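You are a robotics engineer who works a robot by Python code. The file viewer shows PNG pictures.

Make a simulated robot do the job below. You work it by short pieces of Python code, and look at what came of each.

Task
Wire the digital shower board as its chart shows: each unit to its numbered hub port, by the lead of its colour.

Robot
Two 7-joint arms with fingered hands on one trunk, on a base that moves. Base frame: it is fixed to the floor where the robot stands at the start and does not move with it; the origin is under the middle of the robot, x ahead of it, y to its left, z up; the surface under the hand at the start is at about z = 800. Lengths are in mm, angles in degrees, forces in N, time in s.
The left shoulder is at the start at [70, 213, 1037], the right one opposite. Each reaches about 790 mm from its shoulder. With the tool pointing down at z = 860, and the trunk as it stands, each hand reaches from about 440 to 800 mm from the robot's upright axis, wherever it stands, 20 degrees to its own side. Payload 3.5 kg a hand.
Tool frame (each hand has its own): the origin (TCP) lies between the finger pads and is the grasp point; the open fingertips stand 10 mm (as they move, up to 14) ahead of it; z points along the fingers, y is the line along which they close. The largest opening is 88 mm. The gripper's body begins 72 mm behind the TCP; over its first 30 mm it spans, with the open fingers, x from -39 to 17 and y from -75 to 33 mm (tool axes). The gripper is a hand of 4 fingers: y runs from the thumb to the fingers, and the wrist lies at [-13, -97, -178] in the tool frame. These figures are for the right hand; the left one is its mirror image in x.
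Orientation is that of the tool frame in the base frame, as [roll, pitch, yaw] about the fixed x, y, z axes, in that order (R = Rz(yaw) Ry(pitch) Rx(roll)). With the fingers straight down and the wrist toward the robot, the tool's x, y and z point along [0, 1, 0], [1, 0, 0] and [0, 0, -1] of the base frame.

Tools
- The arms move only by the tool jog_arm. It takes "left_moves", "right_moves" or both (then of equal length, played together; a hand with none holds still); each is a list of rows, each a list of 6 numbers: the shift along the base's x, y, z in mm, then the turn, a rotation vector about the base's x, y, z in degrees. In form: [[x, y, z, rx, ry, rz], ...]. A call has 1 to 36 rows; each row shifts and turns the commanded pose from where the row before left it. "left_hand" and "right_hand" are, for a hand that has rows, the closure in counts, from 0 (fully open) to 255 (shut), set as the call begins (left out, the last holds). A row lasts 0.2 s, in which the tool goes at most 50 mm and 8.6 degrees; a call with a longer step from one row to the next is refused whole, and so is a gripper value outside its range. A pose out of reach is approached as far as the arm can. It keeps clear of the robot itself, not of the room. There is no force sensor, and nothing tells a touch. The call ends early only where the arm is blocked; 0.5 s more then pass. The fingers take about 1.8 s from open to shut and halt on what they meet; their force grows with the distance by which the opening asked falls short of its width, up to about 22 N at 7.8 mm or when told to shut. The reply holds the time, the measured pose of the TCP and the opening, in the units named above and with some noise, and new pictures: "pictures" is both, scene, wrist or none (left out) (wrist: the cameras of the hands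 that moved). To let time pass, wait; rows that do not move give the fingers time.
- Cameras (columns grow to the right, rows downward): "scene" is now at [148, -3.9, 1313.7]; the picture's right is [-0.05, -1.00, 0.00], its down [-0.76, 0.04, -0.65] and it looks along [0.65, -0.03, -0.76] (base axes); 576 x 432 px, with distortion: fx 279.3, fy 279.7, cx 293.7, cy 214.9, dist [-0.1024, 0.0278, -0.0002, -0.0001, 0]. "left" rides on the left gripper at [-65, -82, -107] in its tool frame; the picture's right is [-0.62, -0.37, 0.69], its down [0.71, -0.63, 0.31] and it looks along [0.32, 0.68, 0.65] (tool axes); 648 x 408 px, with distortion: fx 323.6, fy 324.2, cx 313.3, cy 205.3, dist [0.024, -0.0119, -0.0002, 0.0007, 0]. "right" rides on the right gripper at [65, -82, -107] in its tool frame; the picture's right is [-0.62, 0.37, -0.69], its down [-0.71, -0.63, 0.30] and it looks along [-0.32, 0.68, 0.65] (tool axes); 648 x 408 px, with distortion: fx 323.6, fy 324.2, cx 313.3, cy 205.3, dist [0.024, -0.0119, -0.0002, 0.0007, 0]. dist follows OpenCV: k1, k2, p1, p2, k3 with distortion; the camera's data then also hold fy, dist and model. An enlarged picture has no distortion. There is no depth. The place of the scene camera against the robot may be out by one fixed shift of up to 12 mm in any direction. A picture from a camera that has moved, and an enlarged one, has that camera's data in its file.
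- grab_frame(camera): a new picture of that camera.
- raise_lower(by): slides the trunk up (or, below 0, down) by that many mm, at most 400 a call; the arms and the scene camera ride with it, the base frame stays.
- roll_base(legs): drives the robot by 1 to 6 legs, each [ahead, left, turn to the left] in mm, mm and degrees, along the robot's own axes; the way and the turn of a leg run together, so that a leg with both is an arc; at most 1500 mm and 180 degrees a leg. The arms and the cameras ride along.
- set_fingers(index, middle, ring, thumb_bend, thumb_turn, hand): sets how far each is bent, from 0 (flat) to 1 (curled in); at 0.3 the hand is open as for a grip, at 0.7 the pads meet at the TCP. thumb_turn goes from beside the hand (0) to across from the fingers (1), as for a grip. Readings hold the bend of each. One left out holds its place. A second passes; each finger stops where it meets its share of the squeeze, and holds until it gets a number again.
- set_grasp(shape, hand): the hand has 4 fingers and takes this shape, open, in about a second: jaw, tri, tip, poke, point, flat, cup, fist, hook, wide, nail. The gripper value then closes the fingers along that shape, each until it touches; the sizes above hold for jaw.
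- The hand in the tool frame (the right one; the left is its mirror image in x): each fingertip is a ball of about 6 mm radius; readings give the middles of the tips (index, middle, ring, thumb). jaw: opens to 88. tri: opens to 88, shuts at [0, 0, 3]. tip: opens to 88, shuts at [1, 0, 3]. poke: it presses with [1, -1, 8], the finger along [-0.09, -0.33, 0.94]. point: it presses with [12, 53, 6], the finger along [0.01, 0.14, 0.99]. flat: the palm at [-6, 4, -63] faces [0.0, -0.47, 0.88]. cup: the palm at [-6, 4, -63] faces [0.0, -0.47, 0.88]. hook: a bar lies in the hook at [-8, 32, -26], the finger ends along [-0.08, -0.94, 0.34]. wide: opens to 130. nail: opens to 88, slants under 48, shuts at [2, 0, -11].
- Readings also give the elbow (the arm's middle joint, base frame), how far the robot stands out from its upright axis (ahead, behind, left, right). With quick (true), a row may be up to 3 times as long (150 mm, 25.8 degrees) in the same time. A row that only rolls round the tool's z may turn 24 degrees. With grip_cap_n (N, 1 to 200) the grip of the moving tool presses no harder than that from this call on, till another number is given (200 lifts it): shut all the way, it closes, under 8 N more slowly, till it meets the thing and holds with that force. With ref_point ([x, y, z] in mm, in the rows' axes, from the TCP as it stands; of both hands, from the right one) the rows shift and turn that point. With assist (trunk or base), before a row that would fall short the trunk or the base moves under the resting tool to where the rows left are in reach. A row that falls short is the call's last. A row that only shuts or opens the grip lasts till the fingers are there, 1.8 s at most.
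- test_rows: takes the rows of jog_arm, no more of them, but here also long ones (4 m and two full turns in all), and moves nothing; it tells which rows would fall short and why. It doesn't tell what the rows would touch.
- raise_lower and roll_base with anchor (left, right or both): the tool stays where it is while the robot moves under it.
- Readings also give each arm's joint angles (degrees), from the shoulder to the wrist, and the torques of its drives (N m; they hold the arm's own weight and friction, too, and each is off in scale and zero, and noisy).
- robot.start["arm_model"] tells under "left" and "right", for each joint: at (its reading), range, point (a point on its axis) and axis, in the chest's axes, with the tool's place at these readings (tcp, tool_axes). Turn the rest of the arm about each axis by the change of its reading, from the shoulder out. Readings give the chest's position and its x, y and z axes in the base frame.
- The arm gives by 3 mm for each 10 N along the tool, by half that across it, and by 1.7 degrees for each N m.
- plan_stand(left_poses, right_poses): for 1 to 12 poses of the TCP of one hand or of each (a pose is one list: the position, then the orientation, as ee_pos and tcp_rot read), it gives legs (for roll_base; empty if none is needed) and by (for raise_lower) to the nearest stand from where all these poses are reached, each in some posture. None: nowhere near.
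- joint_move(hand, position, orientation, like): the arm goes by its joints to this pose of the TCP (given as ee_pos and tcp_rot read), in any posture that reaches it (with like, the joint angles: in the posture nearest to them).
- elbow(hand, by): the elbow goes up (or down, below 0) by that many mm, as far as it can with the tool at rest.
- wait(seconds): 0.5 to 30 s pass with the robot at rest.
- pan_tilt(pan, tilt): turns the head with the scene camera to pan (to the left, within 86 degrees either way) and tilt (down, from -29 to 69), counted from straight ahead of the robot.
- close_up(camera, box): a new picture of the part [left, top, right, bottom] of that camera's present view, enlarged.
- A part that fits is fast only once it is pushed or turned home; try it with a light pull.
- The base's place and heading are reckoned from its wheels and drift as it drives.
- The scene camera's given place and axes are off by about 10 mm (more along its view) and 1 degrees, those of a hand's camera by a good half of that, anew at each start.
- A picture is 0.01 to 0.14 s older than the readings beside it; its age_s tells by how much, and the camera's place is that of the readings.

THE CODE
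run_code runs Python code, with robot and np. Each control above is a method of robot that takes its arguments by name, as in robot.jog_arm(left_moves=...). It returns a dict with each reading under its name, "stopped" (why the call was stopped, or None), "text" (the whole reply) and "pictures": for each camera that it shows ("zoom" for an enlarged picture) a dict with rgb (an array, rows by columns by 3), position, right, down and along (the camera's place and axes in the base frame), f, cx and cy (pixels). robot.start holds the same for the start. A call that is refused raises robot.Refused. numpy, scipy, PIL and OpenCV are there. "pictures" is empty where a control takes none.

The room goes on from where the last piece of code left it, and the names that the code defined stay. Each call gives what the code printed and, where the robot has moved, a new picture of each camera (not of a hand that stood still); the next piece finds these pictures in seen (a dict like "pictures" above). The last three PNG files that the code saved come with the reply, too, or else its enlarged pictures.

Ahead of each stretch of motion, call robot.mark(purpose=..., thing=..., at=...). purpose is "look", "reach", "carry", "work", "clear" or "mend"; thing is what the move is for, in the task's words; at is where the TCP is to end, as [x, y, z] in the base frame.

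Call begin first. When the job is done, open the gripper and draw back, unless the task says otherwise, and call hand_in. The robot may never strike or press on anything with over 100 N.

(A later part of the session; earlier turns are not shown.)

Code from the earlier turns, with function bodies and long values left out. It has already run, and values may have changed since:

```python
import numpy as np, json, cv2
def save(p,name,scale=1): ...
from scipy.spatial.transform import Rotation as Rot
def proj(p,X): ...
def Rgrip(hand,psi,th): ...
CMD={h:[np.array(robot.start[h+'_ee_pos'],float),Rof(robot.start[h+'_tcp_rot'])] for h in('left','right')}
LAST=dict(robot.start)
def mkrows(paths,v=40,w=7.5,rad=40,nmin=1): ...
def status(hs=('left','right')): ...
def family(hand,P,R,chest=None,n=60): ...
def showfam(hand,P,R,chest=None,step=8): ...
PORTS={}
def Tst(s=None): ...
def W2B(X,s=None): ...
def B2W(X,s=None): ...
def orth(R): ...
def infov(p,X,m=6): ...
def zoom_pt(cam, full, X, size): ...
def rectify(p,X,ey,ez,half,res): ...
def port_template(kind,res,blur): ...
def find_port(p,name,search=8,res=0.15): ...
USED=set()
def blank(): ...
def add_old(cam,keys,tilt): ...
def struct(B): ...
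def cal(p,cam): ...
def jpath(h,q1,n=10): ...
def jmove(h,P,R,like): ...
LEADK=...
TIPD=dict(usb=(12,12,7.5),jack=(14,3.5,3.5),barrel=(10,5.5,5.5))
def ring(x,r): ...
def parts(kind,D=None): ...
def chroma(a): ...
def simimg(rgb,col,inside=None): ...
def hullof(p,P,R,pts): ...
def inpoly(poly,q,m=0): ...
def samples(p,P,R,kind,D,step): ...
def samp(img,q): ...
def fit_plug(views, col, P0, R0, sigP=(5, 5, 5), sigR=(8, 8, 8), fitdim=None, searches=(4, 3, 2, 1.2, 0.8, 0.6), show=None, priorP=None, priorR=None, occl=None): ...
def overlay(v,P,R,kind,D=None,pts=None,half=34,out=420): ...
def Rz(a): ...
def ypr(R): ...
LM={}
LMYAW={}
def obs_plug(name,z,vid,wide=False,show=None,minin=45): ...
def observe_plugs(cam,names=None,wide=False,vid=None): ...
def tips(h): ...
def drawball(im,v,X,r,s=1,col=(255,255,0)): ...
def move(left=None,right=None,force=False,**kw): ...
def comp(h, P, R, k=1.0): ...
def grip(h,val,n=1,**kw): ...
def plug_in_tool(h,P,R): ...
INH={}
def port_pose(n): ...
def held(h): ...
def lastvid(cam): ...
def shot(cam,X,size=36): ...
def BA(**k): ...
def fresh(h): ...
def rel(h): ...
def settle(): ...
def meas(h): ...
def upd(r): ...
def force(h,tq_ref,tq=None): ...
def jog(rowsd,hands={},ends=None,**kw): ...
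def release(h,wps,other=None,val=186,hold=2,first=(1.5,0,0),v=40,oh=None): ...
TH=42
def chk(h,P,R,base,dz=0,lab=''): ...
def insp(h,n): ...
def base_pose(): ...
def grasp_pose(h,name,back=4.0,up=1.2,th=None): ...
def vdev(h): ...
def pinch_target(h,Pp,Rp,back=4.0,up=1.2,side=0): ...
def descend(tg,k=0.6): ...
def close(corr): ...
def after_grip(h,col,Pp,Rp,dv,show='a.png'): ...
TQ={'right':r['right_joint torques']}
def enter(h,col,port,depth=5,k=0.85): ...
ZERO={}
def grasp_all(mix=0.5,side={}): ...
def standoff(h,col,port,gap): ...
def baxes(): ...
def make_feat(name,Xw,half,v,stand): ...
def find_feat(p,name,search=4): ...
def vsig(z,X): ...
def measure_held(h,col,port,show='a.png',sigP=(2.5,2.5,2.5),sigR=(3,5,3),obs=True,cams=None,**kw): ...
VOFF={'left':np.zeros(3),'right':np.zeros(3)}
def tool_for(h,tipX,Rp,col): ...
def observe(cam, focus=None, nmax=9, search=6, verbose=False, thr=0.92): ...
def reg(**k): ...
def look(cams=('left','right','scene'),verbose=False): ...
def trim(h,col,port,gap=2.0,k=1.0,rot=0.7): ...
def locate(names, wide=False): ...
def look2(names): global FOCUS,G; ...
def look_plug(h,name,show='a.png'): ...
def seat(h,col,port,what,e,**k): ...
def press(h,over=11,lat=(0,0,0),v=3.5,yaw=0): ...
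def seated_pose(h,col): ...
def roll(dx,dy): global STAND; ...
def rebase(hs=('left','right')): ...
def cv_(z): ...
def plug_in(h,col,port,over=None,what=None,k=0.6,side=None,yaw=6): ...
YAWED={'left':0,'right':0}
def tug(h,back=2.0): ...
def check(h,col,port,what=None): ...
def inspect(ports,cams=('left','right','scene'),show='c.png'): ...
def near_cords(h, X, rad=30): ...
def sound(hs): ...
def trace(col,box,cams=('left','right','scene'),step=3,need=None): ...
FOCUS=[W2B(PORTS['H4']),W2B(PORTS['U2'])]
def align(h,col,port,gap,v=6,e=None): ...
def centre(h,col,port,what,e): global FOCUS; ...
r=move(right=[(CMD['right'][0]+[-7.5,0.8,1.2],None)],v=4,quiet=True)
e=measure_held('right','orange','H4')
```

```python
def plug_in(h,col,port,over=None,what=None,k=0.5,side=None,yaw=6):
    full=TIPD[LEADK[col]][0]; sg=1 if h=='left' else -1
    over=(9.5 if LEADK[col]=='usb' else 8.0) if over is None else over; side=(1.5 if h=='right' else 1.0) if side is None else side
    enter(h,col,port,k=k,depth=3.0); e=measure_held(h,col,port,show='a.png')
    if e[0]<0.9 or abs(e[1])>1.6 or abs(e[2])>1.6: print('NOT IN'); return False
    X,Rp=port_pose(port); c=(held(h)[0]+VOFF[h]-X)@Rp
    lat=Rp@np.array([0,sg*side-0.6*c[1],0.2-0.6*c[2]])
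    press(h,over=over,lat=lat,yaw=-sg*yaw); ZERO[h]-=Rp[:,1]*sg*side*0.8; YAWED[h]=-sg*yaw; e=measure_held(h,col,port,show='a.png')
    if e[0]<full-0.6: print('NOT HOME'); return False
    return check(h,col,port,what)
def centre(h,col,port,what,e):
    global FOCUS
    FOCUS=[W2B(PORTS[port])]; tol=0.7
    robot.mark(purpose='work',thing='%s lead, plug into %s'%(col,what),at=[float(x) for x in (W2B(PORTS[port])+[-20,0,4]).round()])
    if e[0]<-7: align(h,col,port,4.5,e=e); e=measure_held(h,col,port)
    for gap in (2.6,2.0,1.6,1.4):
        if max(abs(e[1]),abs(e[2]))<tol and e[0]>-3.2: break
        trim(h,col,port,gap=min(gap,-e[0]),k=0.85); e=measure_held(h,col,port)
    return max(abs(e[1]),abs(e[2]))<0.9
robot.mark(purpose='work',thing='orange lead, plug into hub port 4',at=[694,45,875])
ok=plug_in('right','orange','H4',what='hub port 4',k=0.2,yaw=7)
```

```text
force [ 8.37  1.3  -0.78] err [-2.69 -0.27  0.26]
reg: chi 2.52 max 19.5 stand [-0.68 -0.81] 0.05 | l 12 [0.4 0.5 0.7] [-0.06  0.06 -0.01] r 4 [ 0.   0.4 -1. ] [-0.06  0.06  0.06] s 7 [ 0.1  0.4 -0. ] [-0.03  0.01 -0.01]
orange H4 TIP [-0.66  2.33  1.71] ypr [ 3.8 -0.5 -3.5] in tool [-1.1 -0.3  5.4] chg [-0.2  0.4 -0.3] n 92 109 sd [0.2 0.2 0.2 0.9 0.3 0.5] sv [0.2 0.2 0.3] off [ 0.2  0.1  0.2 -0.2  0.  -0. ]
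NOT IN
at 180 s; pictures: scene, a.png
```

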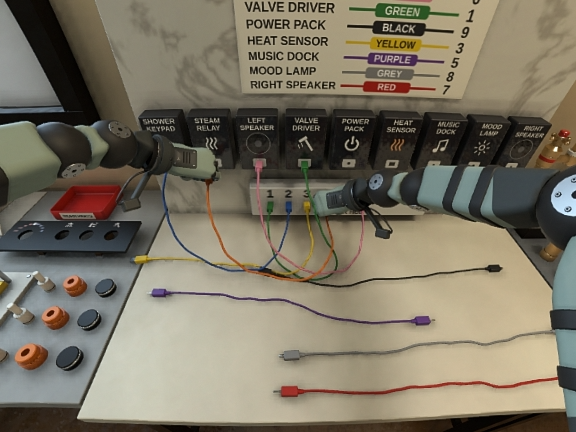

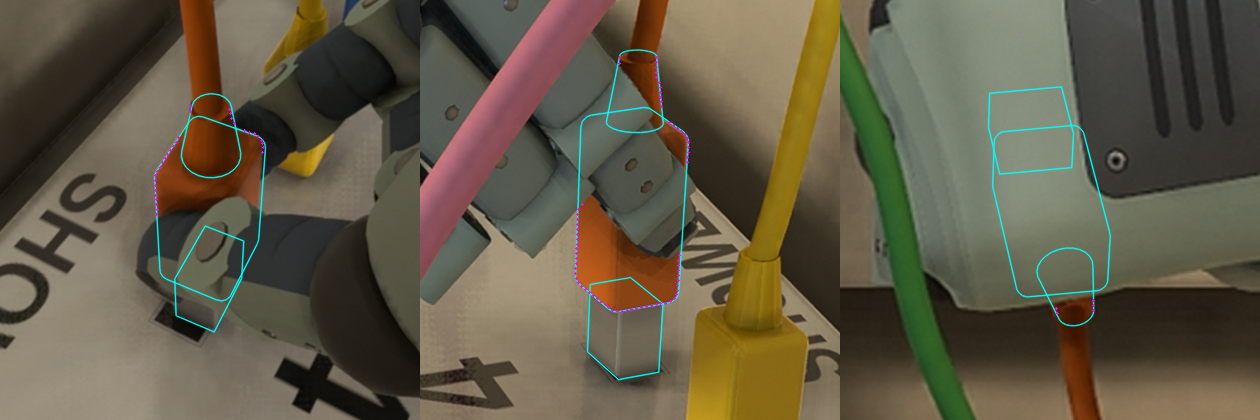

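```python
robot.mark(purpose='mend',thing='orange lead, blade resting beside hub port 4',at=[682,45,875])
d=np.array([-0.8,-2.0,-1.7]); ZERO['right']+=d*[0,1,1]
r=move(right=[(CMD['right'][0]+d,Rot.from_euler('x',2,degrees=True).as_matrix()@CMD['right'][1])],v=1.2,quiet=True); print(force('right',TQ['right']),r['right_fingertips'])
e=measure_held('right','orange','H4')
X=W2B(PORTS['H4']); ims=[]
for c in('right','left'):
    v=cv_(shot(c,X,14)); ppm=v['f']/((X-v['position'])@v['along']); cc=proj(v,X-[3,0,0])[0]; s=450/(2*15*ppm); M=np.array([[s,0,225-s*cc[0]],[0,s,225-s*cc[1]]]); ims.append(cv2.warpAffine(v['rgb'],M,(450,450),flags=cv2.INTER_CUBIC))
save(np.concatenate(ims,1),'b.png')
```

```text
[2.13 0.26 0.19] [[1.2, 10.3, 2.9], [-7.4, -1.4, -48.8], [-20.7, -4.2, -54.6], [-0.5, -10.0, 3.5]]
reg: chi 2.54 max 19.5 stand [-0.64 -0.82] 0.05 | l 13 [0.1 0.5 0.6] [-0.06  0.03  0.02] r 5 [-0.5 -1.2 -1. ] [ 0.01 -0.01  0.17] s 9 [ 0.1  0.2 -0.2] [-0.02  0.   -0.  ]
orange H4 TIP [-0.56  2.39  1.52] ypr [ 6.3 -3.7 -3.7] in tool [-1.8 -0.   4.9] chg [-0.7  0.3 -0.5] n 93 113 sd [0.2 0.2 0.2 0.9 0.3 0.5] sv [0.2 0.2 0.3] off [ 0.1  0.2  0.2 -0.2 -0.1  0. ]
at 182 s; pictures: scene, a.png, b.png
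```

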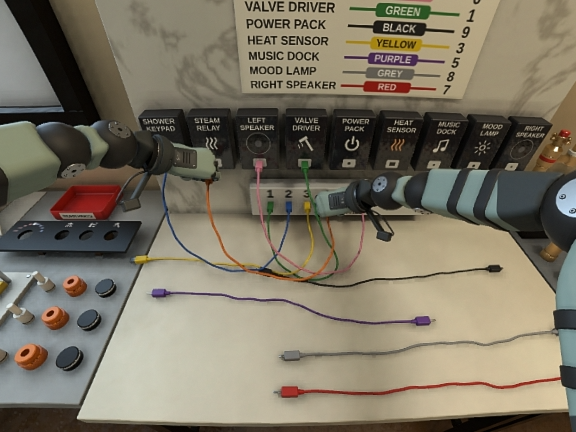

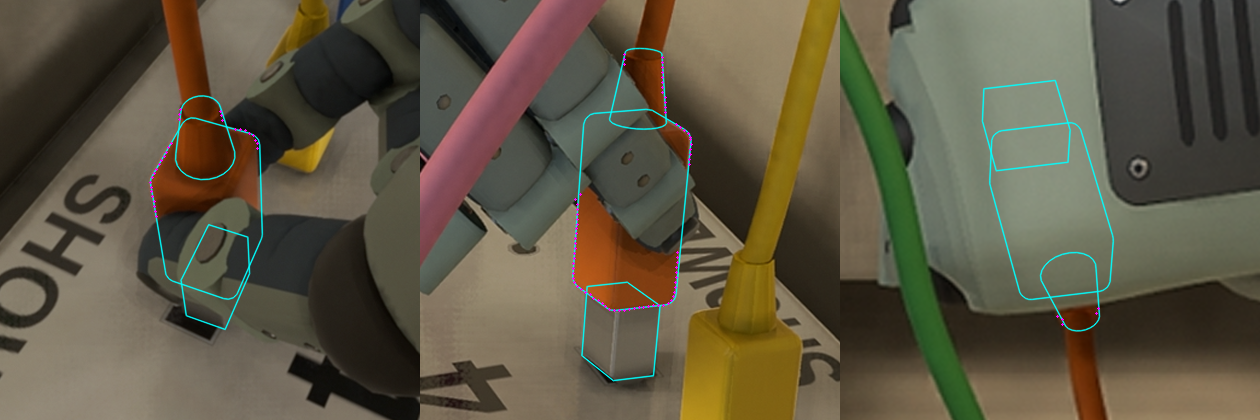

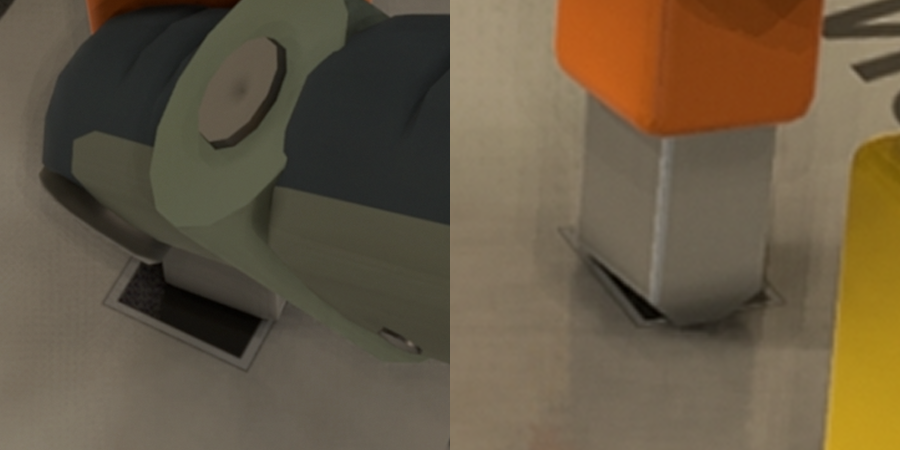

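```python
r=move(right=[(CMD['right'][0]+[-4.0,0,0],None)],v=2,quiet=True)
e=measure_held('right','orange','H4',sigR=(5,5,5)); print(LAST['right_fingertips'])
trim('right','orange','H4',gap=2.5,rot=0.85); e=measure_held('right','orange','H4'); print(LAST['right_fingertips'])
```

```text
reg: chi 2.44 max 19.5 stand [-0.67 -0.95] 0.05 | l 15 [-0.5  0.3 -1.5] [0.04 0.02 0.03] r 4 [ 0.4  0.4 -0.8] [0.04 0.03 0.04] s 9 [ 0.1  0.2 -0.2] [-0.02  0.   -0.01]
orange H4 TIP [-1.39  4.31  1.62] ypr [  9.6  -1.6 -10.3] in tool [-3.1  1.   5.7] chg [-1.3  1.   0.8] n 87 105 sd [0.2 0.2 0.2 0.9 0.4 0.7] sv [0.2 0.2 0.3] off [ 0.1  0.1  0.1 -0.1 -0.  -0. ]
[[1.2, 10.3, 2.9], [-7.4, -1.4, -48.8], [-20.7, -4.2, -54.6], [-0.7, -10.3, 3.0]]
trim [-1.54 -0.1  -0.98]
reg: chi 2.44 max 19.5 stand [-0.75 -1.22] 0.03 | l 15 [-0.6  0.2 -1.5] [0.04 0.01 0.02] r 5 [ 0.4 -0.2 -0.3] [-0.01 -0.1   0.01] s 9 [ 0.   0.1 -0.1] [-0.02  0.01 -0.03]
orange H4 TIP [-3.73 -4.29 -2.77] ypr [-8.   1.5  5.8] in tool [-1.1  0.2  5.9] chg [ 1.9 -0.8  0.2] n 105 122 sd [0.2 0.2 0.2 0.6 0.2 0.6] sv [0.2 0.2 0.3] off [ 0.1  0.1  0.1 -0.2 -0.1  0.1]
[[1.2, 10.3, 2.9], [-7.4, -1.4, -48.8], [-20.7, -4.2, -54.6], [2.3, -11.3, 2.8]]
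at 185 s; pictures: scene, right, a.png
```

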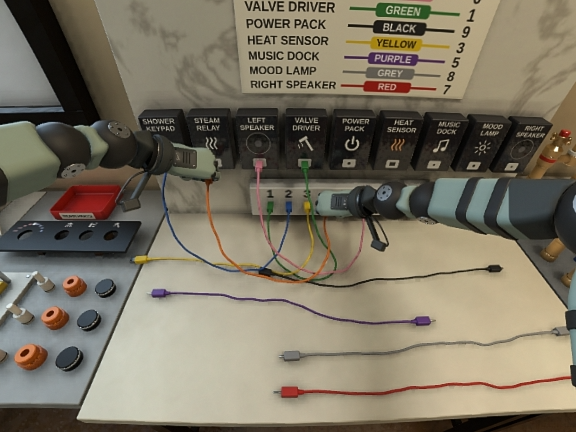

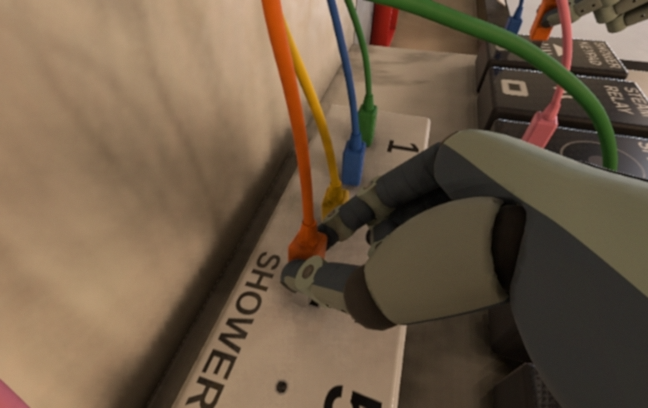

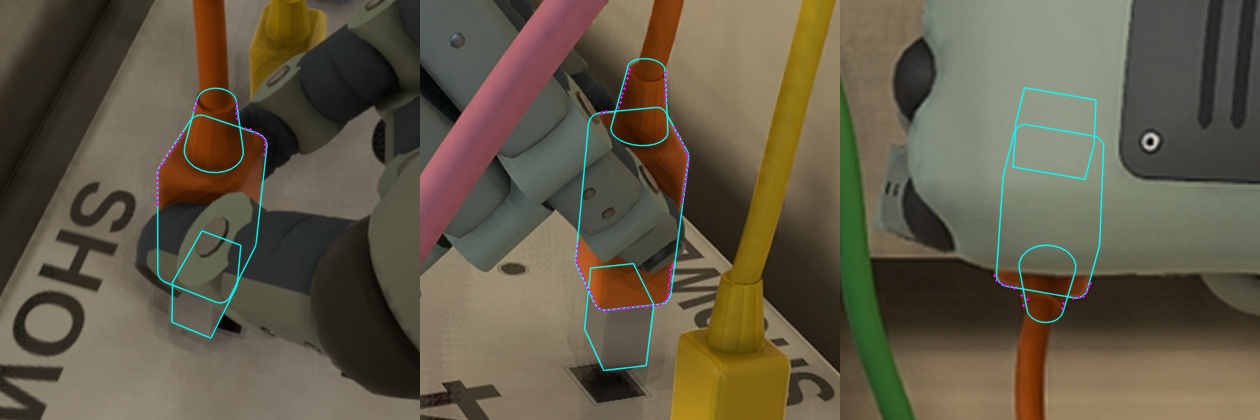

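```python
def trim(h,col,port,gap=2.0,k=1.0,rot=0.7):
    X,Rp=port_pose(port); Pm,Rm=meas(h); p,Rt=INH[h]; Rpl=Rm@Rt
    Rgoal=Rot.from_rotvec(Rot.from_matrix(Rp@Rpl.T).as_rotvec()*rot).as_matrix()@Rpl
    P,R=comp(h,*tool_for(h,X-Rp[:,0]*gap,Rgoal,col)); P=CMD[h][0]+(P-CMD[h][0])*k
    print('trim',P-CMD[h][0]); return move(**{h:[(P,R)]},v=2,w=2.5,nmin=2,quiet=True)
trim('right','orange','H4',gap=3.2,rot=0.95); e=measure_held('right','orange','H4'); print(LAST['right_fingertips'])
```

```text
trim [0.25 0.61 2.05]
reg: chi 2.25 max 17.2 stand [-0.68 -1.19] 0.0 | l 16 [-0.5  0.3 -1.6] [ 0.04 -0.01  0.  ] r 5 [ 0.1 -0.8 -0.6] [-0.07 -0.05  0.15] s 9 [ 0.1  0.1 -0.1] [-0.01 -0.   -0.04]
orange H4 TIP [-2.71 -0.4   0.35] ypr [-0.6 -0.   0.7] in tool [-1.5  0.3  5.7] chg [-0.3  0.1 -0.2] n 101 121 sd [0.2 0.2 0.2 0.7 0.3 0.6] sv [0.2 0.2 0.3] off [ 0.2  0.1  0.2 -0.2 -0.1  0. ]
[[1.2, 10.3, 2.9], [-7.4, -1.4, -48.8], [-20.7, -4.2, -54.6], [0.9, -11.7, 2.2]]
at 187 s; pictures: scene, right, a.png
```

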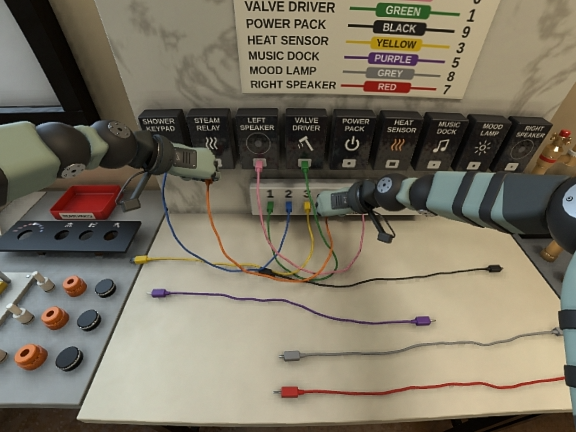

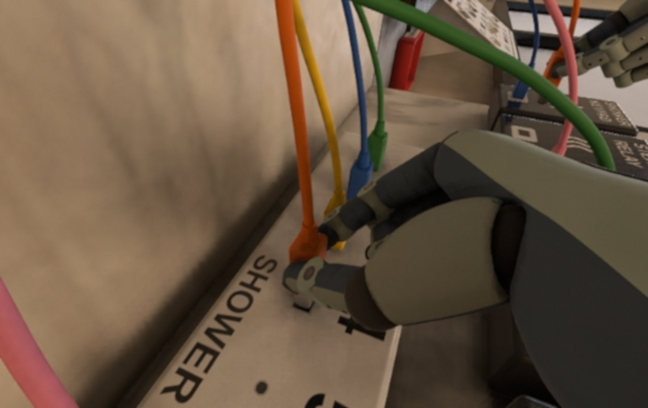

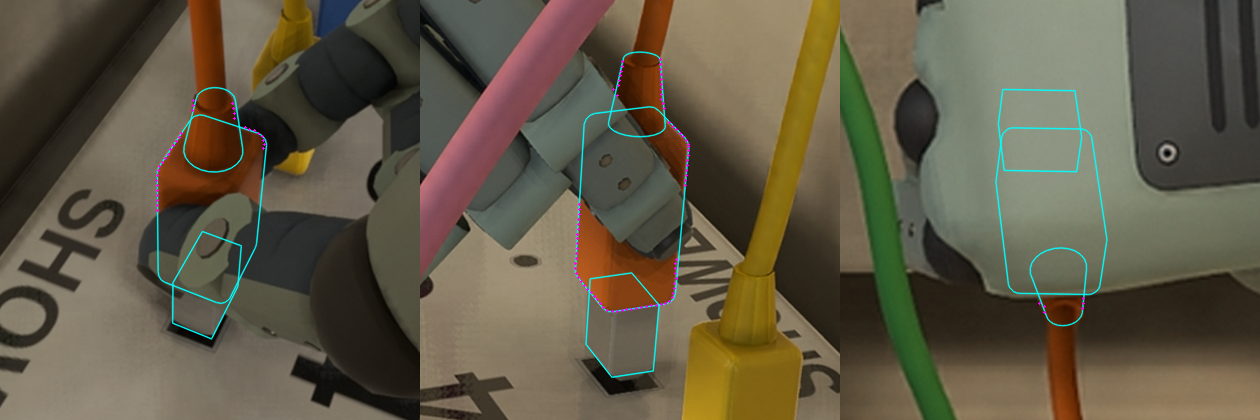

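```python
def creep(h,col,port,e,steps=(1.7,1.9,1.8,1.5),aim=(0,0.25),kk=0.7):
    X,Rp=port_pose(port); TQ[h]=LAST[h+'_joint torques']
    for s in steps:
        off=np.array([0,aim[0]-e[1],aim[1]-e[2]]); bad=abs(off).max()
        if e[0]>0.9: break
        if e[0]>-1.2 and bad>1.1: print('at the face, off centre'); return False,e
        if bad>0.7: s=min(s,max(0,-e[0]-1.4))
        d=Rp@(np.array([s,0,0])+off*kk)
        move(**{h:[(CMD[h][0]+d,None)]},v=1.2,quiet=True); e=measure_held(h,col,port)
    if e[0]>0.9 and abs(e[1])<1.6 and abs(e[2])<1.6:
        ZERO[h]=CMD[h][0]+Rp[:,0]*(TIPD[LEADK[col]][0]+0.2-e[0]-0.4); return True,e
    return False,e
def home(h,col,port,what,over=None,side=None,yaw=6):
    full=TIPD[LEADK[col]][0]; sg=1 if h=='left' else -1
    over=(9.5 if LEADK[col]=='usb' else 8.0) if over is None else over; side=(1.5 if h=='right' else 1.0) if side is None else side
    X,Rp=port_pose(port); c=(held(h)[0]+VOFF[h]-X)@Rp
    lat=Rp@np.array([0,sg*side-0.6*c[1],0.2-0.6*c[2]])
    press(h,over=over,lat=lat,yaw=-sg*yaw); ZERO[h]-=Rp[:,1]*sg*side*0.8; YAWED[h]=-sg*yaw; e=measure_held(h,col,port,show='a.png')
    if e[0]<full-0.6: print('NOT HOME'); return False
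    return check(h,col,port,what)
robot.mark(purpose='work',thing='orange lead, plug into hub port 4',at=[694,45,875])
ok,e=creep('right','orange','H4',e)
if ok: ok=home('right','orange','H4','hub port 4',yaw=6)
```

```text
reg: chi 2.13 max 16.2 stand [-0.82 -1.3 ] -0.01 | l 14 [-0.2  0.3 -1.4] [ 0.03  0.04 -0.03] r 5 [ 0.8 -0.7 -0.5] [ 0.03 -0.   -0.04] s 9 [ 0.   0.1 -0.1] [-0.01  0.   -0.05]
orange H4 TIP [-1.22 -0.    0.9 ] ypr [ 0.6 -0.4 -0.3] in tool [-2.1  0.1  5.9] chg [-0.6 -0.2  0.2] n 101 121 sd [0.2 0.2 0.2 0.7 0.3 0.6] sv [0.2 0.2 0.3] off [ 0.1  0.1  0.2 -0.2 -0.1 -0. ]
reg: chi 2.10 max 16.2 stand [-0.73 -1.17] -0.01 | l 14 [-0.2  0.3 -1.5] [ 0.04  0.04 -0.03] r 5 [-0.3 -0.8 -0.7] [ 0.09 -0.01  0.14] s 9 [ 0.1  0.2 -0.1] [-0.   -0.   -0.04]
orange H4 TIP [0.79 0.1  0.07] ypr [ 2.   1.  -2.2] in tool [-2.1  0.   5.3] chg [-0.1 -0.1 -0.6] n 95 120 sd [0.2 0.2 0.2 0.7 0.3 0.6] sv [0.2 0.2 0.3] off [ 0.2  0.1  0.3 -0.2 -0.  -0. ]
reg: chi 2.13 max 16.3 stand [-0.72 -1.15] -0.01 | l 13 [ 0.   0.4 -1.3] [ 0.03  0.09 -0.05] r 5 [ 0.1 -0.2 -0.1] [-0.08 -0.01  0.09] s 9 [ 0.   0.3 -0.1] [-0.01 -0.   -0.05]
orange H4 TIP [1.16 0.11 0.19] ypr [ 1.9  1.2 -1.7] in tool [-1.9 -0.2  5.4] chg [ 0.2 -0.2  0.1] n 102 118 sd [0.2 0.2 0.2 0.7 0.3 0.6] sv [0.2 0.2 0.3] off [ 0.2  0.1  0.2 -0.2 -0.   0. ]
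force [25.11  3.66 -2.28] err [-6.54  0.    0.01] [1.4, 11.0, 3.4] [2.6, -9.6, 2.0]
reg: chi 2.41 max 22.5 stand [-0.69 -1.13] 0.01 | l 12 [-0.  -0.3  0.3] [-0.    0.    0.02] r 4 [-0.3  0.1 -0.5] [0.1  0.1  0.03] s 12 [-0.   0.3 -0.1] [-0.02 -0.01 -0.04]
orange H4 TIP [11.88  0.87  0.68] ypr [ 1.9 -0.6  5.3] in tool [0.6 0.8 3.8] chg [ 2.5  1.  -1.6] n 108 133 sd [0.2 0.2 0.2 0.6 0.2 0.5] sv [0.2 0.2 0.3] off [ 0.2  0.2  0.1 -0.3 -0.3  0.2]
pull force [-4.71  0.29  3.58] err [-0.26 -0.85 -1.99]
reg: chi 2.47 max 22.5 stand [-0.65 -1.28] 0.01 | l 12 [-0.2  0.9  0.1] [-0.07 -0.01 -0.04] r 4 [0.5 0.  0.6] [-0.03 -0.04  0.02] s 10 [ 0.1  0.2 -0.3] [-0.01 -0.02 -0.04]
orange H4 TIP [11.7   0.36  0.42] ypr [0.9 0.6 2.3] in tool [-2.5  0.3  5.3] chg [-3.2 -0.5  1.4] n 89 115 sd [0.2 0.2 0.2 0.6 0.3 0.8] sv [0.2 0.2 0.3] off [ 0.1  0.1  0.1 -0.1 -0.1  0.1]
HOLDS
at 196 s; pictures: scene, right, a.png
```

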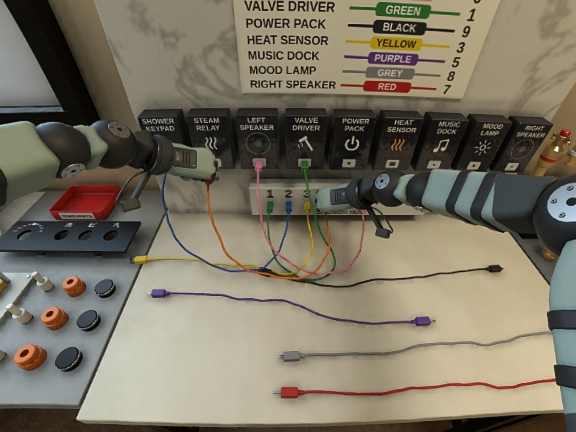

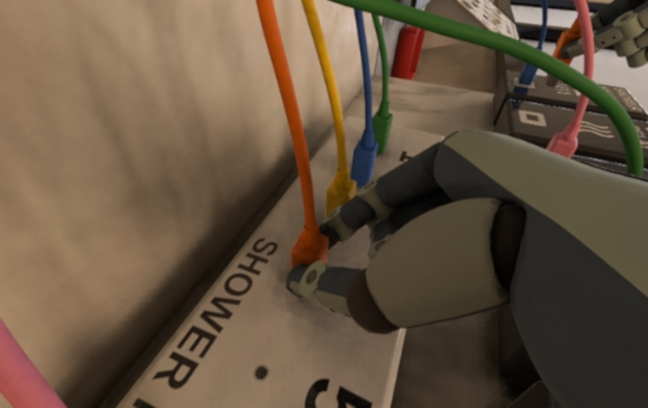

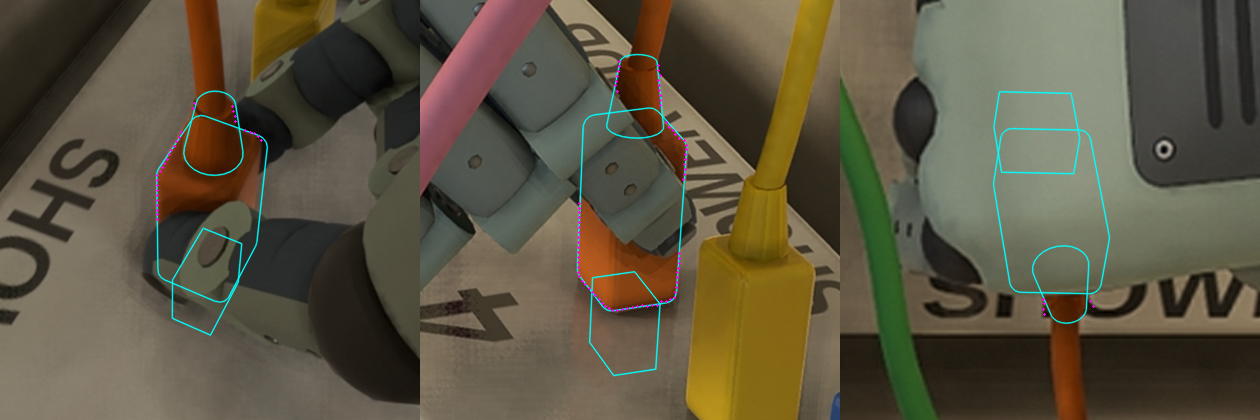

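```python
def seat(h,col,port,what,e,**k):
    global FOCUS
    FOCUS=[W2B(PORTS[port])]
    robot.mark(purpose='work',thing='%s lead, plug into %s'%(col,what),at=[float(x) for x in (W2B(PORTS[port])+[-20,0,4]).round()])
    if e[0]<-7.5: align(h,col,port,5.0,e=e); e=measure_held(h,col,port)
    Pm,Rm=meas(h); ang=np.degrees(Rot.from_matrix(port_pose(port)[1].T@Rm@INH[h][1]).magnitude())
    if e[0]<-3.6 or ang>3: trim(h,col,port,gap=min(3.0,-e[0]),k=0.9,rot=0.8); e=measure_held(h,col,port)
    ok,e=creep(h,col,port,e,steps=(1.7,1.9,2.0,1.8,1.5,1.5))
    if not ok: print('NOT IN'); return False
    return home(h,col,port,what,**k)
FOCUS=[W2B(PORTS['U2'])]
measure_held('left','orange','U2',obs=False,show=None)
robot.mark(purpose='carry',thing='orange lead, left plug to the steam relay',at=[694,300,993])
r=release('right',[([635,-15,960],Rgrip('right',0,TH)),([590,-20,1055],Rgrip('right',0,TH))],other=[comp('left',*standoff('left','orange','U2',6),0.7)]); USED.add('H4')
e=measure_held('left','orange','U2')
ok=seat('left','orange','U2','the steam relay',e,over=10.5,yaw=5)
```

```text
orange U2 TIP [-30.63   0.81   0.51] ypr [ 3.  -2.4  2.9] in tool [ 2.3 -0.9  6.4] chg [-0.8 -0.4 -0.1] n 91 107 sd [0.2 0.3 0.2 0.6 0.3 0.8] sv [0.2 0.2 0.3] off [-0.1 -0.  -0.1 -0.  -0.1  0.1]
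right P [ 590.43  -18.76 1053.78] err [ 0.43  1.24 -1.22] rot err [0.56 0.43 0.62] open 26.4 q [157.6, 29.5, 19.5, 99.7, -6.9, -27.4, -102.9] elbow [215.4, -219.7, 1270.2]
left P [675.57 298.28 994.58] err [-0.63 -0.55  1.35] rot err [0.18 0.3  0.24] open 11.9 q [131.0, 34.2, 37.7, 76.3, 2.3, -35.7, -115.0] elbow [295.1, 493.0, 1183.3]
t 198.0 base [14.7, 129.2, -0.2] chest [22.1, 129.5, 1037.3] stopped None
reg: chi 2.25 max 22.5 stand [-0.51 -1.18] 0.03 | l 14 [ 0.  -0.7 -0.9] [ 0.07 -0.08  0.03] r 7 [-1.   0.   0.3] [-0.06 -0.02 -0.04] s 6 [ 0.1 -0.1 -0.2] [-0.   -0.02 -0.01]
orange U2 TIP [-6.56  0.37  1.43] ypr [ 1.4 -0.8 -0.7] in tool [ 2.7 -1.2  6.3] chg [ 0.4 -0.3 -0.1] n 125 143 sd [0.2 0.2 0.2 0.6 0.3 0.6] sv [0.2 0.3 0.3] off [ 0.1 -0.   0.1 -0.1 -0.  -0.1]
trim [ 3.22  0.2  -0.96]
reg: chi 1.94 max 22.5 stand [-0.23 -1.01] 0.04 | l 14 [-0.8 -0.9  1.1] [ 0.04 -0.07  0.03] r 7 [-0.8  0.1  0.3] [-0.06 -0.02 -0.03] s 6 [ 0.3 -0.2 -0.2] [ 0.   -0.03  0.  ]
orange U2 TIP [-2.67  0.04 -0.35] ypr [ 0.1 -0.6 -0.1] in tool [ 2.8 -1.2  6.2] chg [ 0.1 -0.  -0. ] n 128 149 sd [0.2 0.2 0.2 0.6 0.2 0.5] sv [0.2 0.3 0.3] off [ 0.1 -0.   0.1 -0.1 -0.  -0.1]
reg: chi 1.12 max 15.0 stand [-0.09 -0.96] 0.04 | l 14 [-0.2 -0.1  0.2] [ 0.12 -0.08  0.01] r 7 [-0.6  0.2  0.2] [-0.05 -0.03 -0.03] s 6 [ 0.3 -0.2 -0.3] [ 0.   -0.04  0.01]
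orange U2 TIP [-1.26 -0.89 -0.18] ypr [-1.1  0.2 -0.2] in tool [ 2.5 -1.   6.5] chg [-0.2  0.2  0.3] n 121 149 sd [0.2 0.2 0.2 0.6 0.2 0.5] sv [0.2 0.3 0.3] off [ 0.  -0.  -0.  -0.1 -0.  -0.2]
reg: chi 0.36 max 1.1 stand [ 0.12 -0.75] 0.05 | l 14 [-0.   0.1  0.3] [ 0.13 -0.08  0.02] r 7 [-0.4  0.3  0.2] [-0.05 -0.03 -0.02] s 6 [ 0.4 -0.2 -0.3] [ 0.01 -0.04  0.02]
orange U2 TIP [-1.26 -0.87 -0.11] ypr [-1.   0.1  0. ] in tool [ 2.6 -1.1  6.5] chg [ 0. -0.  0.] n 120 148 sd [0.2 0.2 0.2 0.6 0.2 0.5] sv [0.2 0.3 0.3] off [ 0.  -0.  -0.  -0.1 -0.  -0.2]
reg: chi 0.37 max 1.1 stand [ 0.2  -0.85] 0.04 | l 14 [-0.4  0.3 -1. ] [-0.11 -0.08 -0.  ] r 7 [-0.4  0.3  0.2] [-0.05 -0.04 -0.03] s 6 [ 0.6 -0.2 -0.3] [ 0.01 -0.05  0.02]
orange U2 TIP [-0.91 -0.74  1.14] ypr [-1.   0.2 -0.3] in tool [ 2.7 -0.8  6.2] chg [ 0.1  0.2 -0.3] n 123 150 sd [0.2 0.2 0.2 0.6 0.2 0.5] sv [0.2 0.3 0.3] off [ 0.  -0.  -0.  -0.1 -0.  -0.1]
reg: chi 0.36 max 1.1 stand [ 0.16 -0.85] 0.04 | l 14 [-0.  -0.7  0.1] [ 0.02 -0.06  0.06] r 7 [-0.4  0.3  0.2] [-0.05 -0.03 -0.03] s 6 [ 0.5 -0.2 -0.3] [ 0.01 -0.04  0.02]
orange U2 TIP [-1.21  0.84  0.9 ] ypr [-0.3 -0.5 -0.2] in tool [ 2.8 -1.3  6.2] chg [ 0.1 -0.5  0. ] n 132 149 sd [0.2 0.2 0.2 0.6 0.2 0.5] sv [0.2 0.3 0.3] off [ 0.1 -0.   0.1 -0.1 -0.  -0.1]
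reg: chi 0.34 max 1.1 stand [ 0.11 -0.7 ] 0.05 | l 6 [ 0.6 -1.   0.7] [ 0.01 -0.03  0.08] r 7 [-0.4  0.4  0.2] [-0.05 -0.03 -0.02] s 6 [ 0.4 -0.1 -0.3] [ 0.01 -0.04  0.03]
orange U2 TIP [-0.78  0.18 -0.08] ypr [ 0.  -0.6  0. ] in tool [ 2.6 -1.5  6.1] chg [-0.1 -0.2 -0.1] n 132 152 sd [0.2 0.2 0.2 0.6 0.2 0.5] sv [0.2 0.3 0.3] off [ 0.1 -0.   0.1 -0.1  0.  -0.1]
reg: chi 0.34 max 1.0 stand [ 0.13 -0.72] 0.04 | l 14 [-0.4  0.   0.4] [-0.04 -0.13  0.08] r 7 [-0.4  0.4  0.2] [-0.05 -0.03 -0.03] s 6 [ 0.5 -0.2 -0.3] [ 0.02 -0.04  0.02]
orange U2 TIP [ 0.63 -0.09  0.46] ypr [-0.8 -1.1 -0.4] in tool [ 3.  -1.1  6.2] chg [0.4 0.4 0.1] n 125 153 sd [0.2 0.2 0.2 0.6 0.2 0.5] sv [0.2 0.3 0.3] off [ 0.1 -0.   0.  -0.1 -0.  -0.2]
NOT IN
at 204 s; pictures: scene, right, left, a.png
```

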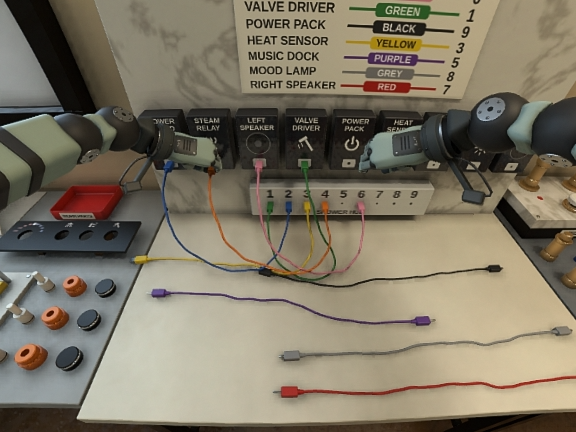

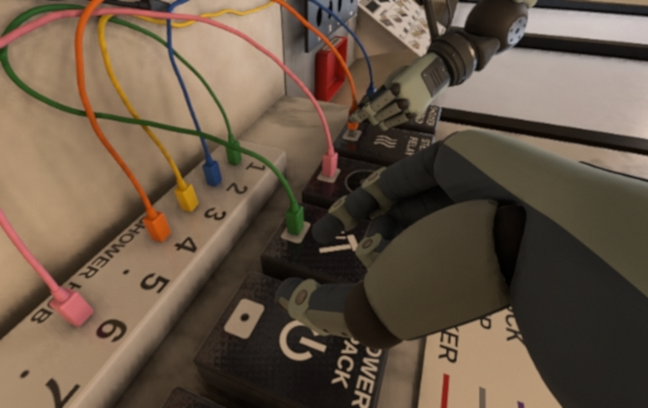

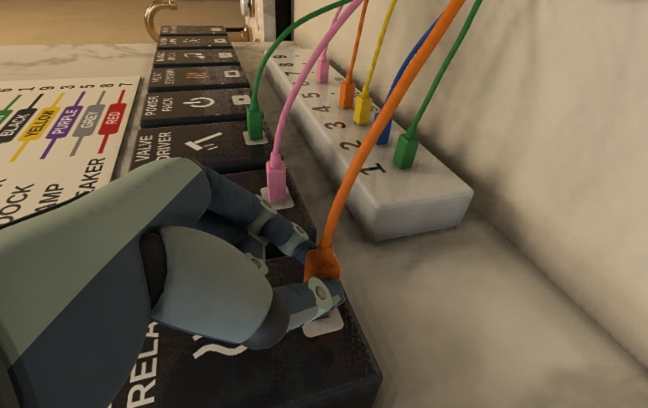

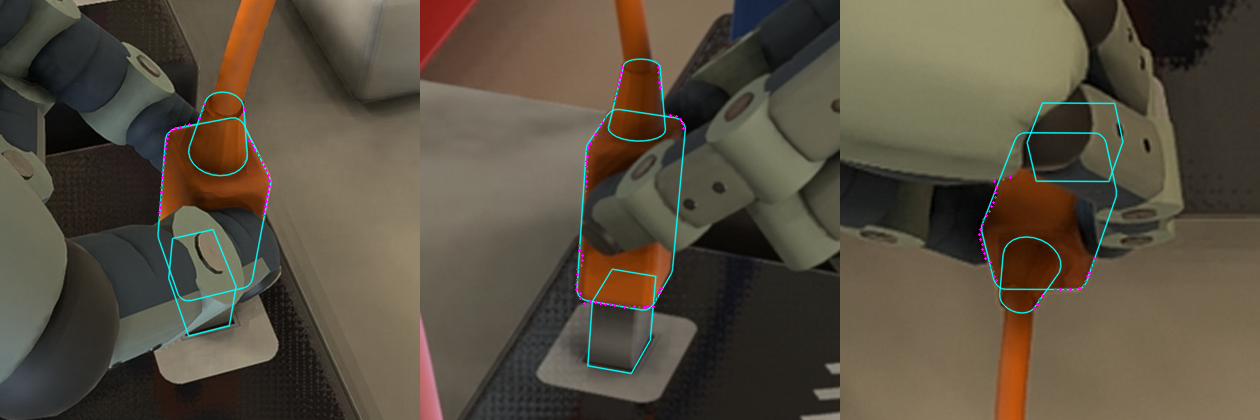

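```python
import inspect as _insp
FOCUS=[W2B(PORTS['U2'])]
robot.mark(purpose='work',thing='orange lead, plug into the steam relay',at=[float(x) for x in (W2B(PORTS['U2'])+[-20,0,4]).round()])
ok,e=creep('left','orange','U2',np.array([0.63,-0.09,0.46]),steps=(2.0,1.5))
print(ok,e)
if ok: print(home('left','orange','U2','the steam relay',over=10.5,yaw=5))
```

```text
reg: chi 0.31 max 1.0 stand [-0.04 -0.56] 0.06 | l 6 [ 1.1 -0.4 -0.3] [-0.03 -0.01  0.08] r 7 [-0.5  0.5  0.2] [-0.05 -0.03 -0.01] s 6 [ 0.3 -0.1 -0.2] [ 0.01 -0.04  0.04]
orange U2 TIP [1.16 0.04 0.66] ypr [-0.7 -0.8 -0.3] in tool [ 2.6 -1.1  6.3] chg [-0.4 -0.   0.1] n 132 150 sd [0.2 0.2 0.2 0.6 0.2 0.5] sv [0.2 0.3 0.3] off [ 0.1 -0.   0.  -0.1  0.  -0.1]
True [1.16 0.04 0.66]
force [16.46  0.9   0.23] err [-7.21 -2.08  2.51] [-1.5, 10.5, 3.1] [-3.8, -10.5, 1.3]
reg: chi 0.29 max 1.1 stand [-0.12 -0.6 ] 0.06 | l 10 [-0.1  0.1 -0.1] [ 0.01 -0.02  0.08] r 6 [-0.1  0.2 -0. ] [-0.05 -0.03 -0.06] s 3 [ 0.2 -0.1 -0.1] [ 0.01 -0.02  0.04]
orange U2 TIP [12.09  0.34  0.41] ypr [ 0.4  0.2 -2.2] in tool [-1.2 -1.2  5.1] chg [-3.8 -0.  -1.2] n 139 162 sd [0.2 0.2 0.2 0.6 0.3 0.5] sv [0.2 0.3 0.3] off [ 0.   0.   0.  -0.2  0.2 -0. ]
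pull force [-2.14  1.87  0.4 ] err [ 1.16 -1.25 -0.45]
reg: chi 0.39 max 1.4 stand [-0.12 -0.69] 0.05 | l 18 [-0.1 -0.1  1. ] [ 0.02 -0.06  0.06] r 6 [-0.1  0.  -0.4] [-0.03 -0.01 -0.07] s 3 [ 0.2 -0.1 -0. ] [ 0.01 -0.02  0.03]
orange U2 TIP [11.76  0.58  0.52] ypr [ 0.8 -0.9 -0.5] in tool [ 2.1 -1.2  5.9] chg [ 3.3 -0.   0.8] n 130 152 sd [0.2 0.2 0.2 0.6 0.2 0.5] sv [0.2 0.3 0.3] off [ 0.1 -0.1  0.1  0.  -0.  -0.2]
HOLDS
True
at 209 s; pictures: scene, left, a.png
```

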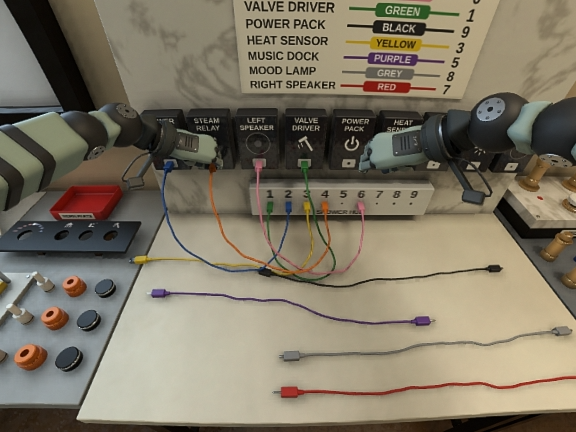

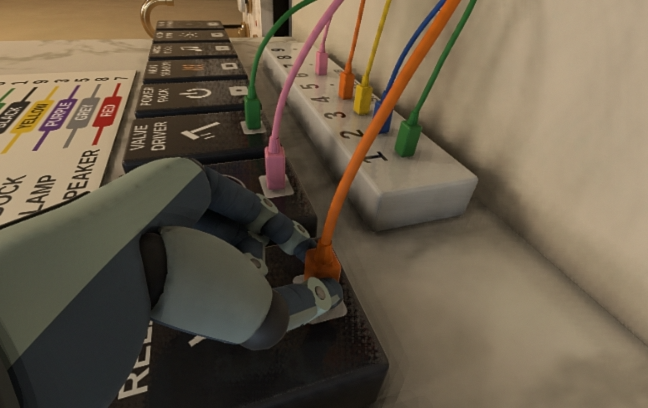

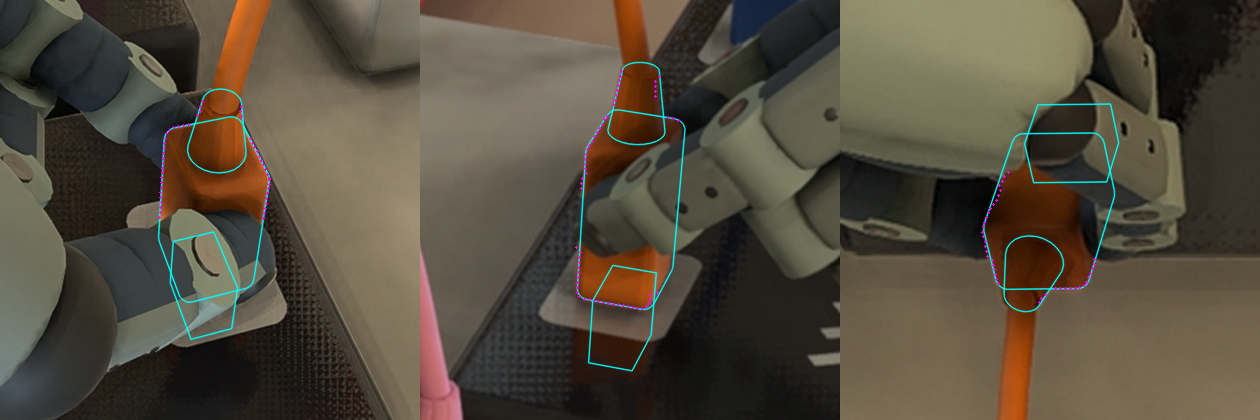

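```python
USED.add('U2')
robot.mark(purpose='clear',thing='orange lead in the steam relay',at=[590,350,1052])
release('left',[(np.array([590,350,1052.]),Rgrip('left',0,TH))])
look()
for b in [(15,-80),(15,-110),(15,-140)]:
    chk('right',*grasp_pose('right','blackR'),b,lab='pick'); chk('right',*insp('right','H9'),b,lab='H9')
z=shot('scene',W2B(np.array([540,120,805.])),170); save(z['rgb'],'a.png')
print(LM['blackR'],LMYAW['blackR'])
```

```text
left P [ 591.63  349.13 1051.25] err [ 1.63 -0.87 -0.75] rot err [0.35 0.59 0.  ] open 24.7 q [155.7, 44.9, 28.4, 96.8, 12.3, -34.2, -119.4] elbow [199.8, 539.2, 1225.9]
t 210.7 base [14.7, 129.2, -0.2] chest [21.1, 129.3, 1037.8] stopped None
reg: chi 0.43 max 1.4 stand [-0.19 -0.64] 0.05 | l 20 [-0.7  0.3  0. ] [-0.04 -0.08 -0.01] r 12 [-0.  -0.2 -0.7] [ 0.02 -0.06 -0.04] s 17 [ 0.1 -0.1 -0.1] [ 0.01 -0.02  0.03]
pick right (15, -80) 0 [(25, [126, 2, 23, 108, 59, 19, -10], [340, -292, 1189])]
H9 right (15, -80) 0 [(46, [114, 23, 40, 72, -1, -19, -118], [349, -391, 1131])]
pick right (15, -110) 0 [(22, [125, -1, 27, 106, 62, 16, -8], [342, -303, 1184])]
H9 right (15, -110) 0 [(42, [113, 19, 42, 71, 1, -17, -117], [355, -404, 1130])]
pick right (15, -140) 0 [(18, [124, -5, 30, 103, 65, 13, -6], [343, -311, 1179])]
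H9 right (15, -140) 0 [(39, [112, 16, 44, 70, 3, -15, -115], [361, -415, 1128])]
[ 551.21 -358.83  805.8 ] -89.0852319386887
at 211 s; pictures: scene, left, a.png
```

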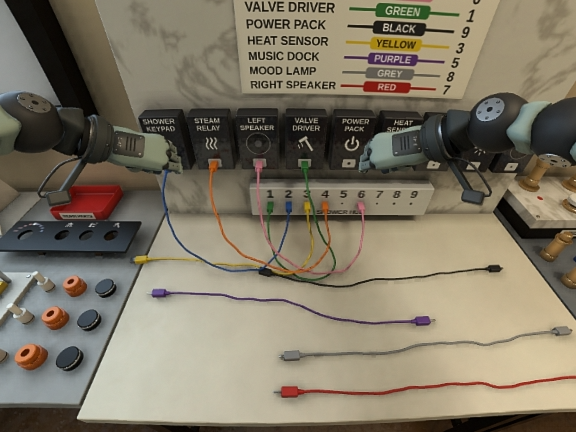

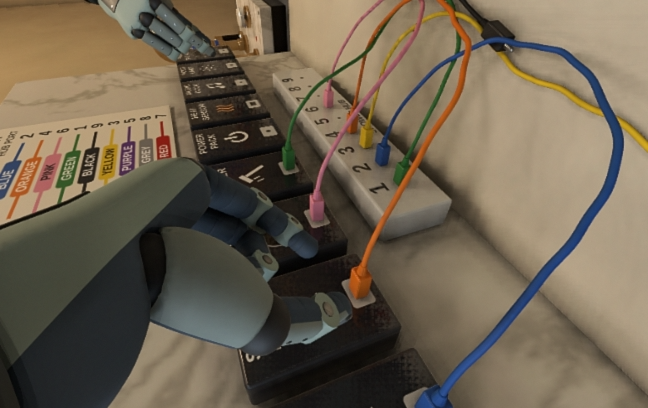

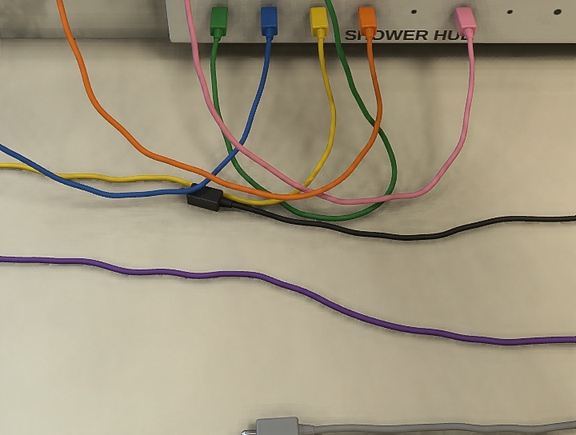

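```python
locate(['purpleR','purpleL'])
for b in [(14.7,129.2),(-20,129.2),(-40,100)]:
    chk('right',*grasp_pose('right','purpleR'),b,lab='pick'); chk('right',*insp('right','H5'),b,lab='H5')
P,R=grasp_pose('right','purpleR'); print(P,ypr(R))
print(LAST['right_joints'] if 'right_joints' in LAST else [k for k in LAST if 'right' in k])
r=move(right=[(P+[40,20,130],None),(P+[0,0,100],R),(P+[0,0,28],R)],test=True)
```

```text
purpleR ok 116 moved [-0.11  0.61] yaw -89.8
purpleL ok 115 moved [0.19 2.77] yaw 91.8
pick right (14.7, 129.2) 0 [(8, [131, -8, 29, 136, 69, 20, 23], [321, -29, 1208])]
H5 right (14.7, 129.2) 0 [(49, [115, 26, 38, 72, -2, -21, -120], [343, -196, 1130])]
pick right (-20, 129.2) 0 [(16, [130, -4, 28, 128, 67, 20, 13], [292, -48, 1205])]
H5 right (-20, 129.2) 0 [(43, [109, 20, 38, 56, -5, -29, -117], [326, -170, 1108])]
pick right (-40, 100) 0 [(16, [128, -7, 31, 121, 68, 15, 10], [274, -64, 1198])]
H5 right (-40, 100) 0 [(36, [104, 13, 40, 45, -4, -32, -115], [318, -164, 1088])]
[ 428.01 -126.52  809.45] [ 90.2  42.  180. ]
['right_ee_pos', 'right_tcp_rot', 'right_opening', 'right_shape', 'right_bend', 'right_fingertips', 'right_joint angles', 'right_joint torques', 'right_elbow', "right joints allow a turn about the tool's z of"]
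19 rows: right hand would fall short: row 10, 11, 12, 13, 14, 15, 16, 17 (row 10: joint 4 at its end (1 is at the shoulder); short by 5.0 mm and 7.0 degrees; another posture of the arm reaches the last pose; with assist the robot looks for a place from which the rows are in reach)
right fingertips at the last pose, as now bent (base frame): [[447.0, -128.0, 835.0], [425.0, -105.0, 872.0], [422.0, -112.0, 886.0], [410.0, -128.0, 836.0]]
at 211 s; pictures: scene, c.png
```

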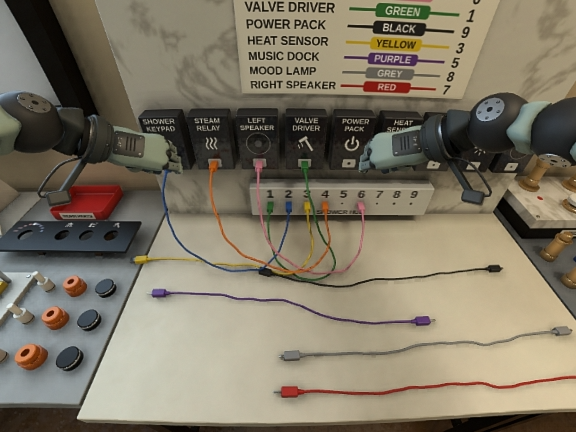

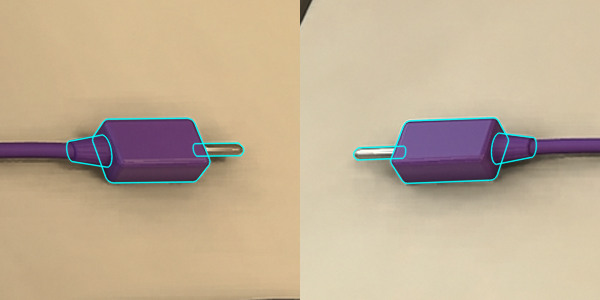

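```python
P,R=grasp_pose('right','purpleR')
for d in [(45,45),(55,35),(65,35)]:
    s=np.array([d[0],d[1],0]); print(d)
    r=move(right=[(P+s+[0,0,90],R),(P+s+[0,0,28],R),(P+s,R),(P+s+[10,0,60],R),(np.array([600,-10,930.])+s,Rgrip('right',-10,TH)),(np.array([690,0,875.])+s,Rgrip('right',0,TH))],test=True,v=50,w=8.4)
```

```text
(45, 45)
25 rows: every row is in reach
right fingertips at the last pose, as now bent (base frame): [[737.0, 63.0, 873.0], [714.0, 42.0, 910.0], [721.0, 39.0, 924.0], [737.0, 26.0, 874.0]]
(55, 35)
25 rows: every row is in reach
right fingertips at the last pose, as now bent (base frame): [[747.0, 53.0, 873.0], [724.0, 31.0, 910.0], [730.0, 28.0, 924.0], [747.0, 16.0, 874.0]]
(65, 35)
25 rows: every row is in reach
right fingertips at the last pose, as now bent (base frame): [[757.0, 53.0, 874.0], [734.0, 31.0, 910.0], [740.0, 28.0, 924.0], [757.0, 16.0, 874.0]]
at 211 s; pictures: scene
```

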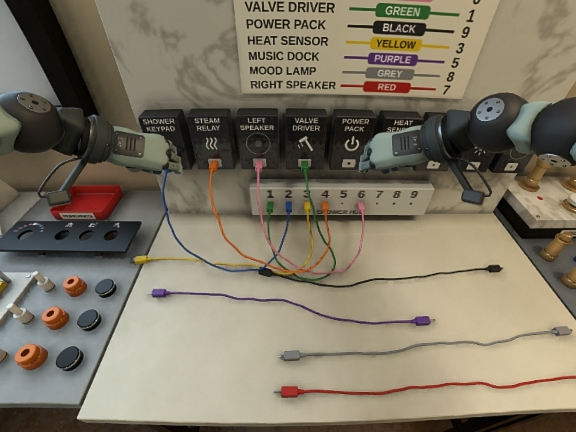

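```python
P,R=grasp_pose('right','purpleR')
robot.mark(purpose='reach',thing='purple lead, plug for hub port 5',at=[float(x) for x in P.round()])
roll(-45,-45); rebase(); locate(['purpleR'])
P,R=grasp_pose('right','purpleR')
move(right=[(P+[10,5,100],R),(P+[0,0,28],R)],v=45,w=8.2)
look2({'right':'purpleR'})
```

```text
base [-25.9  85.9   0. ] None
view 269 scene H5 d4 d6 H7 t1 t2 d7 U5 i5 d8 d9 d2 d1 H8 n5 i4 n4 n6 H9 i3 n3 U9
reg: chi 0.36 max 0.9 stand [ 0.44 -0.68] 0.04 | s 22 [-0.   0.   0.1] [ 0.   -0.03  0.  ]
purpleR ok 117 moved [0.11 0.17] yaw -89.8
right P [ 430.48 -124.89  837.1 ] err [ 1.76  1.45 -0.34] rot err [ 0.24 -0.57  0.51] open 26.4 q [136.5, -11.1, 32.2, 125.8, 64.5, 10.4, 12.7] elbow [261.1, -56.8, 1228.3]
t 216.1 base [-25.8, 85.9, 0.0] chest [-23.0, 85.5, 1038.4] stopped None
reg: chi 0.49 max 2.4 stand [ 0.13 -1.8 ] -0.0 | r 7 [-0.2  0.7 -0.1] [0.07 0.07 0.03] s 21 [ 0.3 -0.2 -0.2] [-0.   -0.02 -0.03]
purpleR d [ 0.38 -0.67 -0.18] yaw [-89.44   0.46  -0.71] n 93 94 off [-0.09  0.  ]
at 216 s; pictures: scene, right, left, c.png, b.png
```

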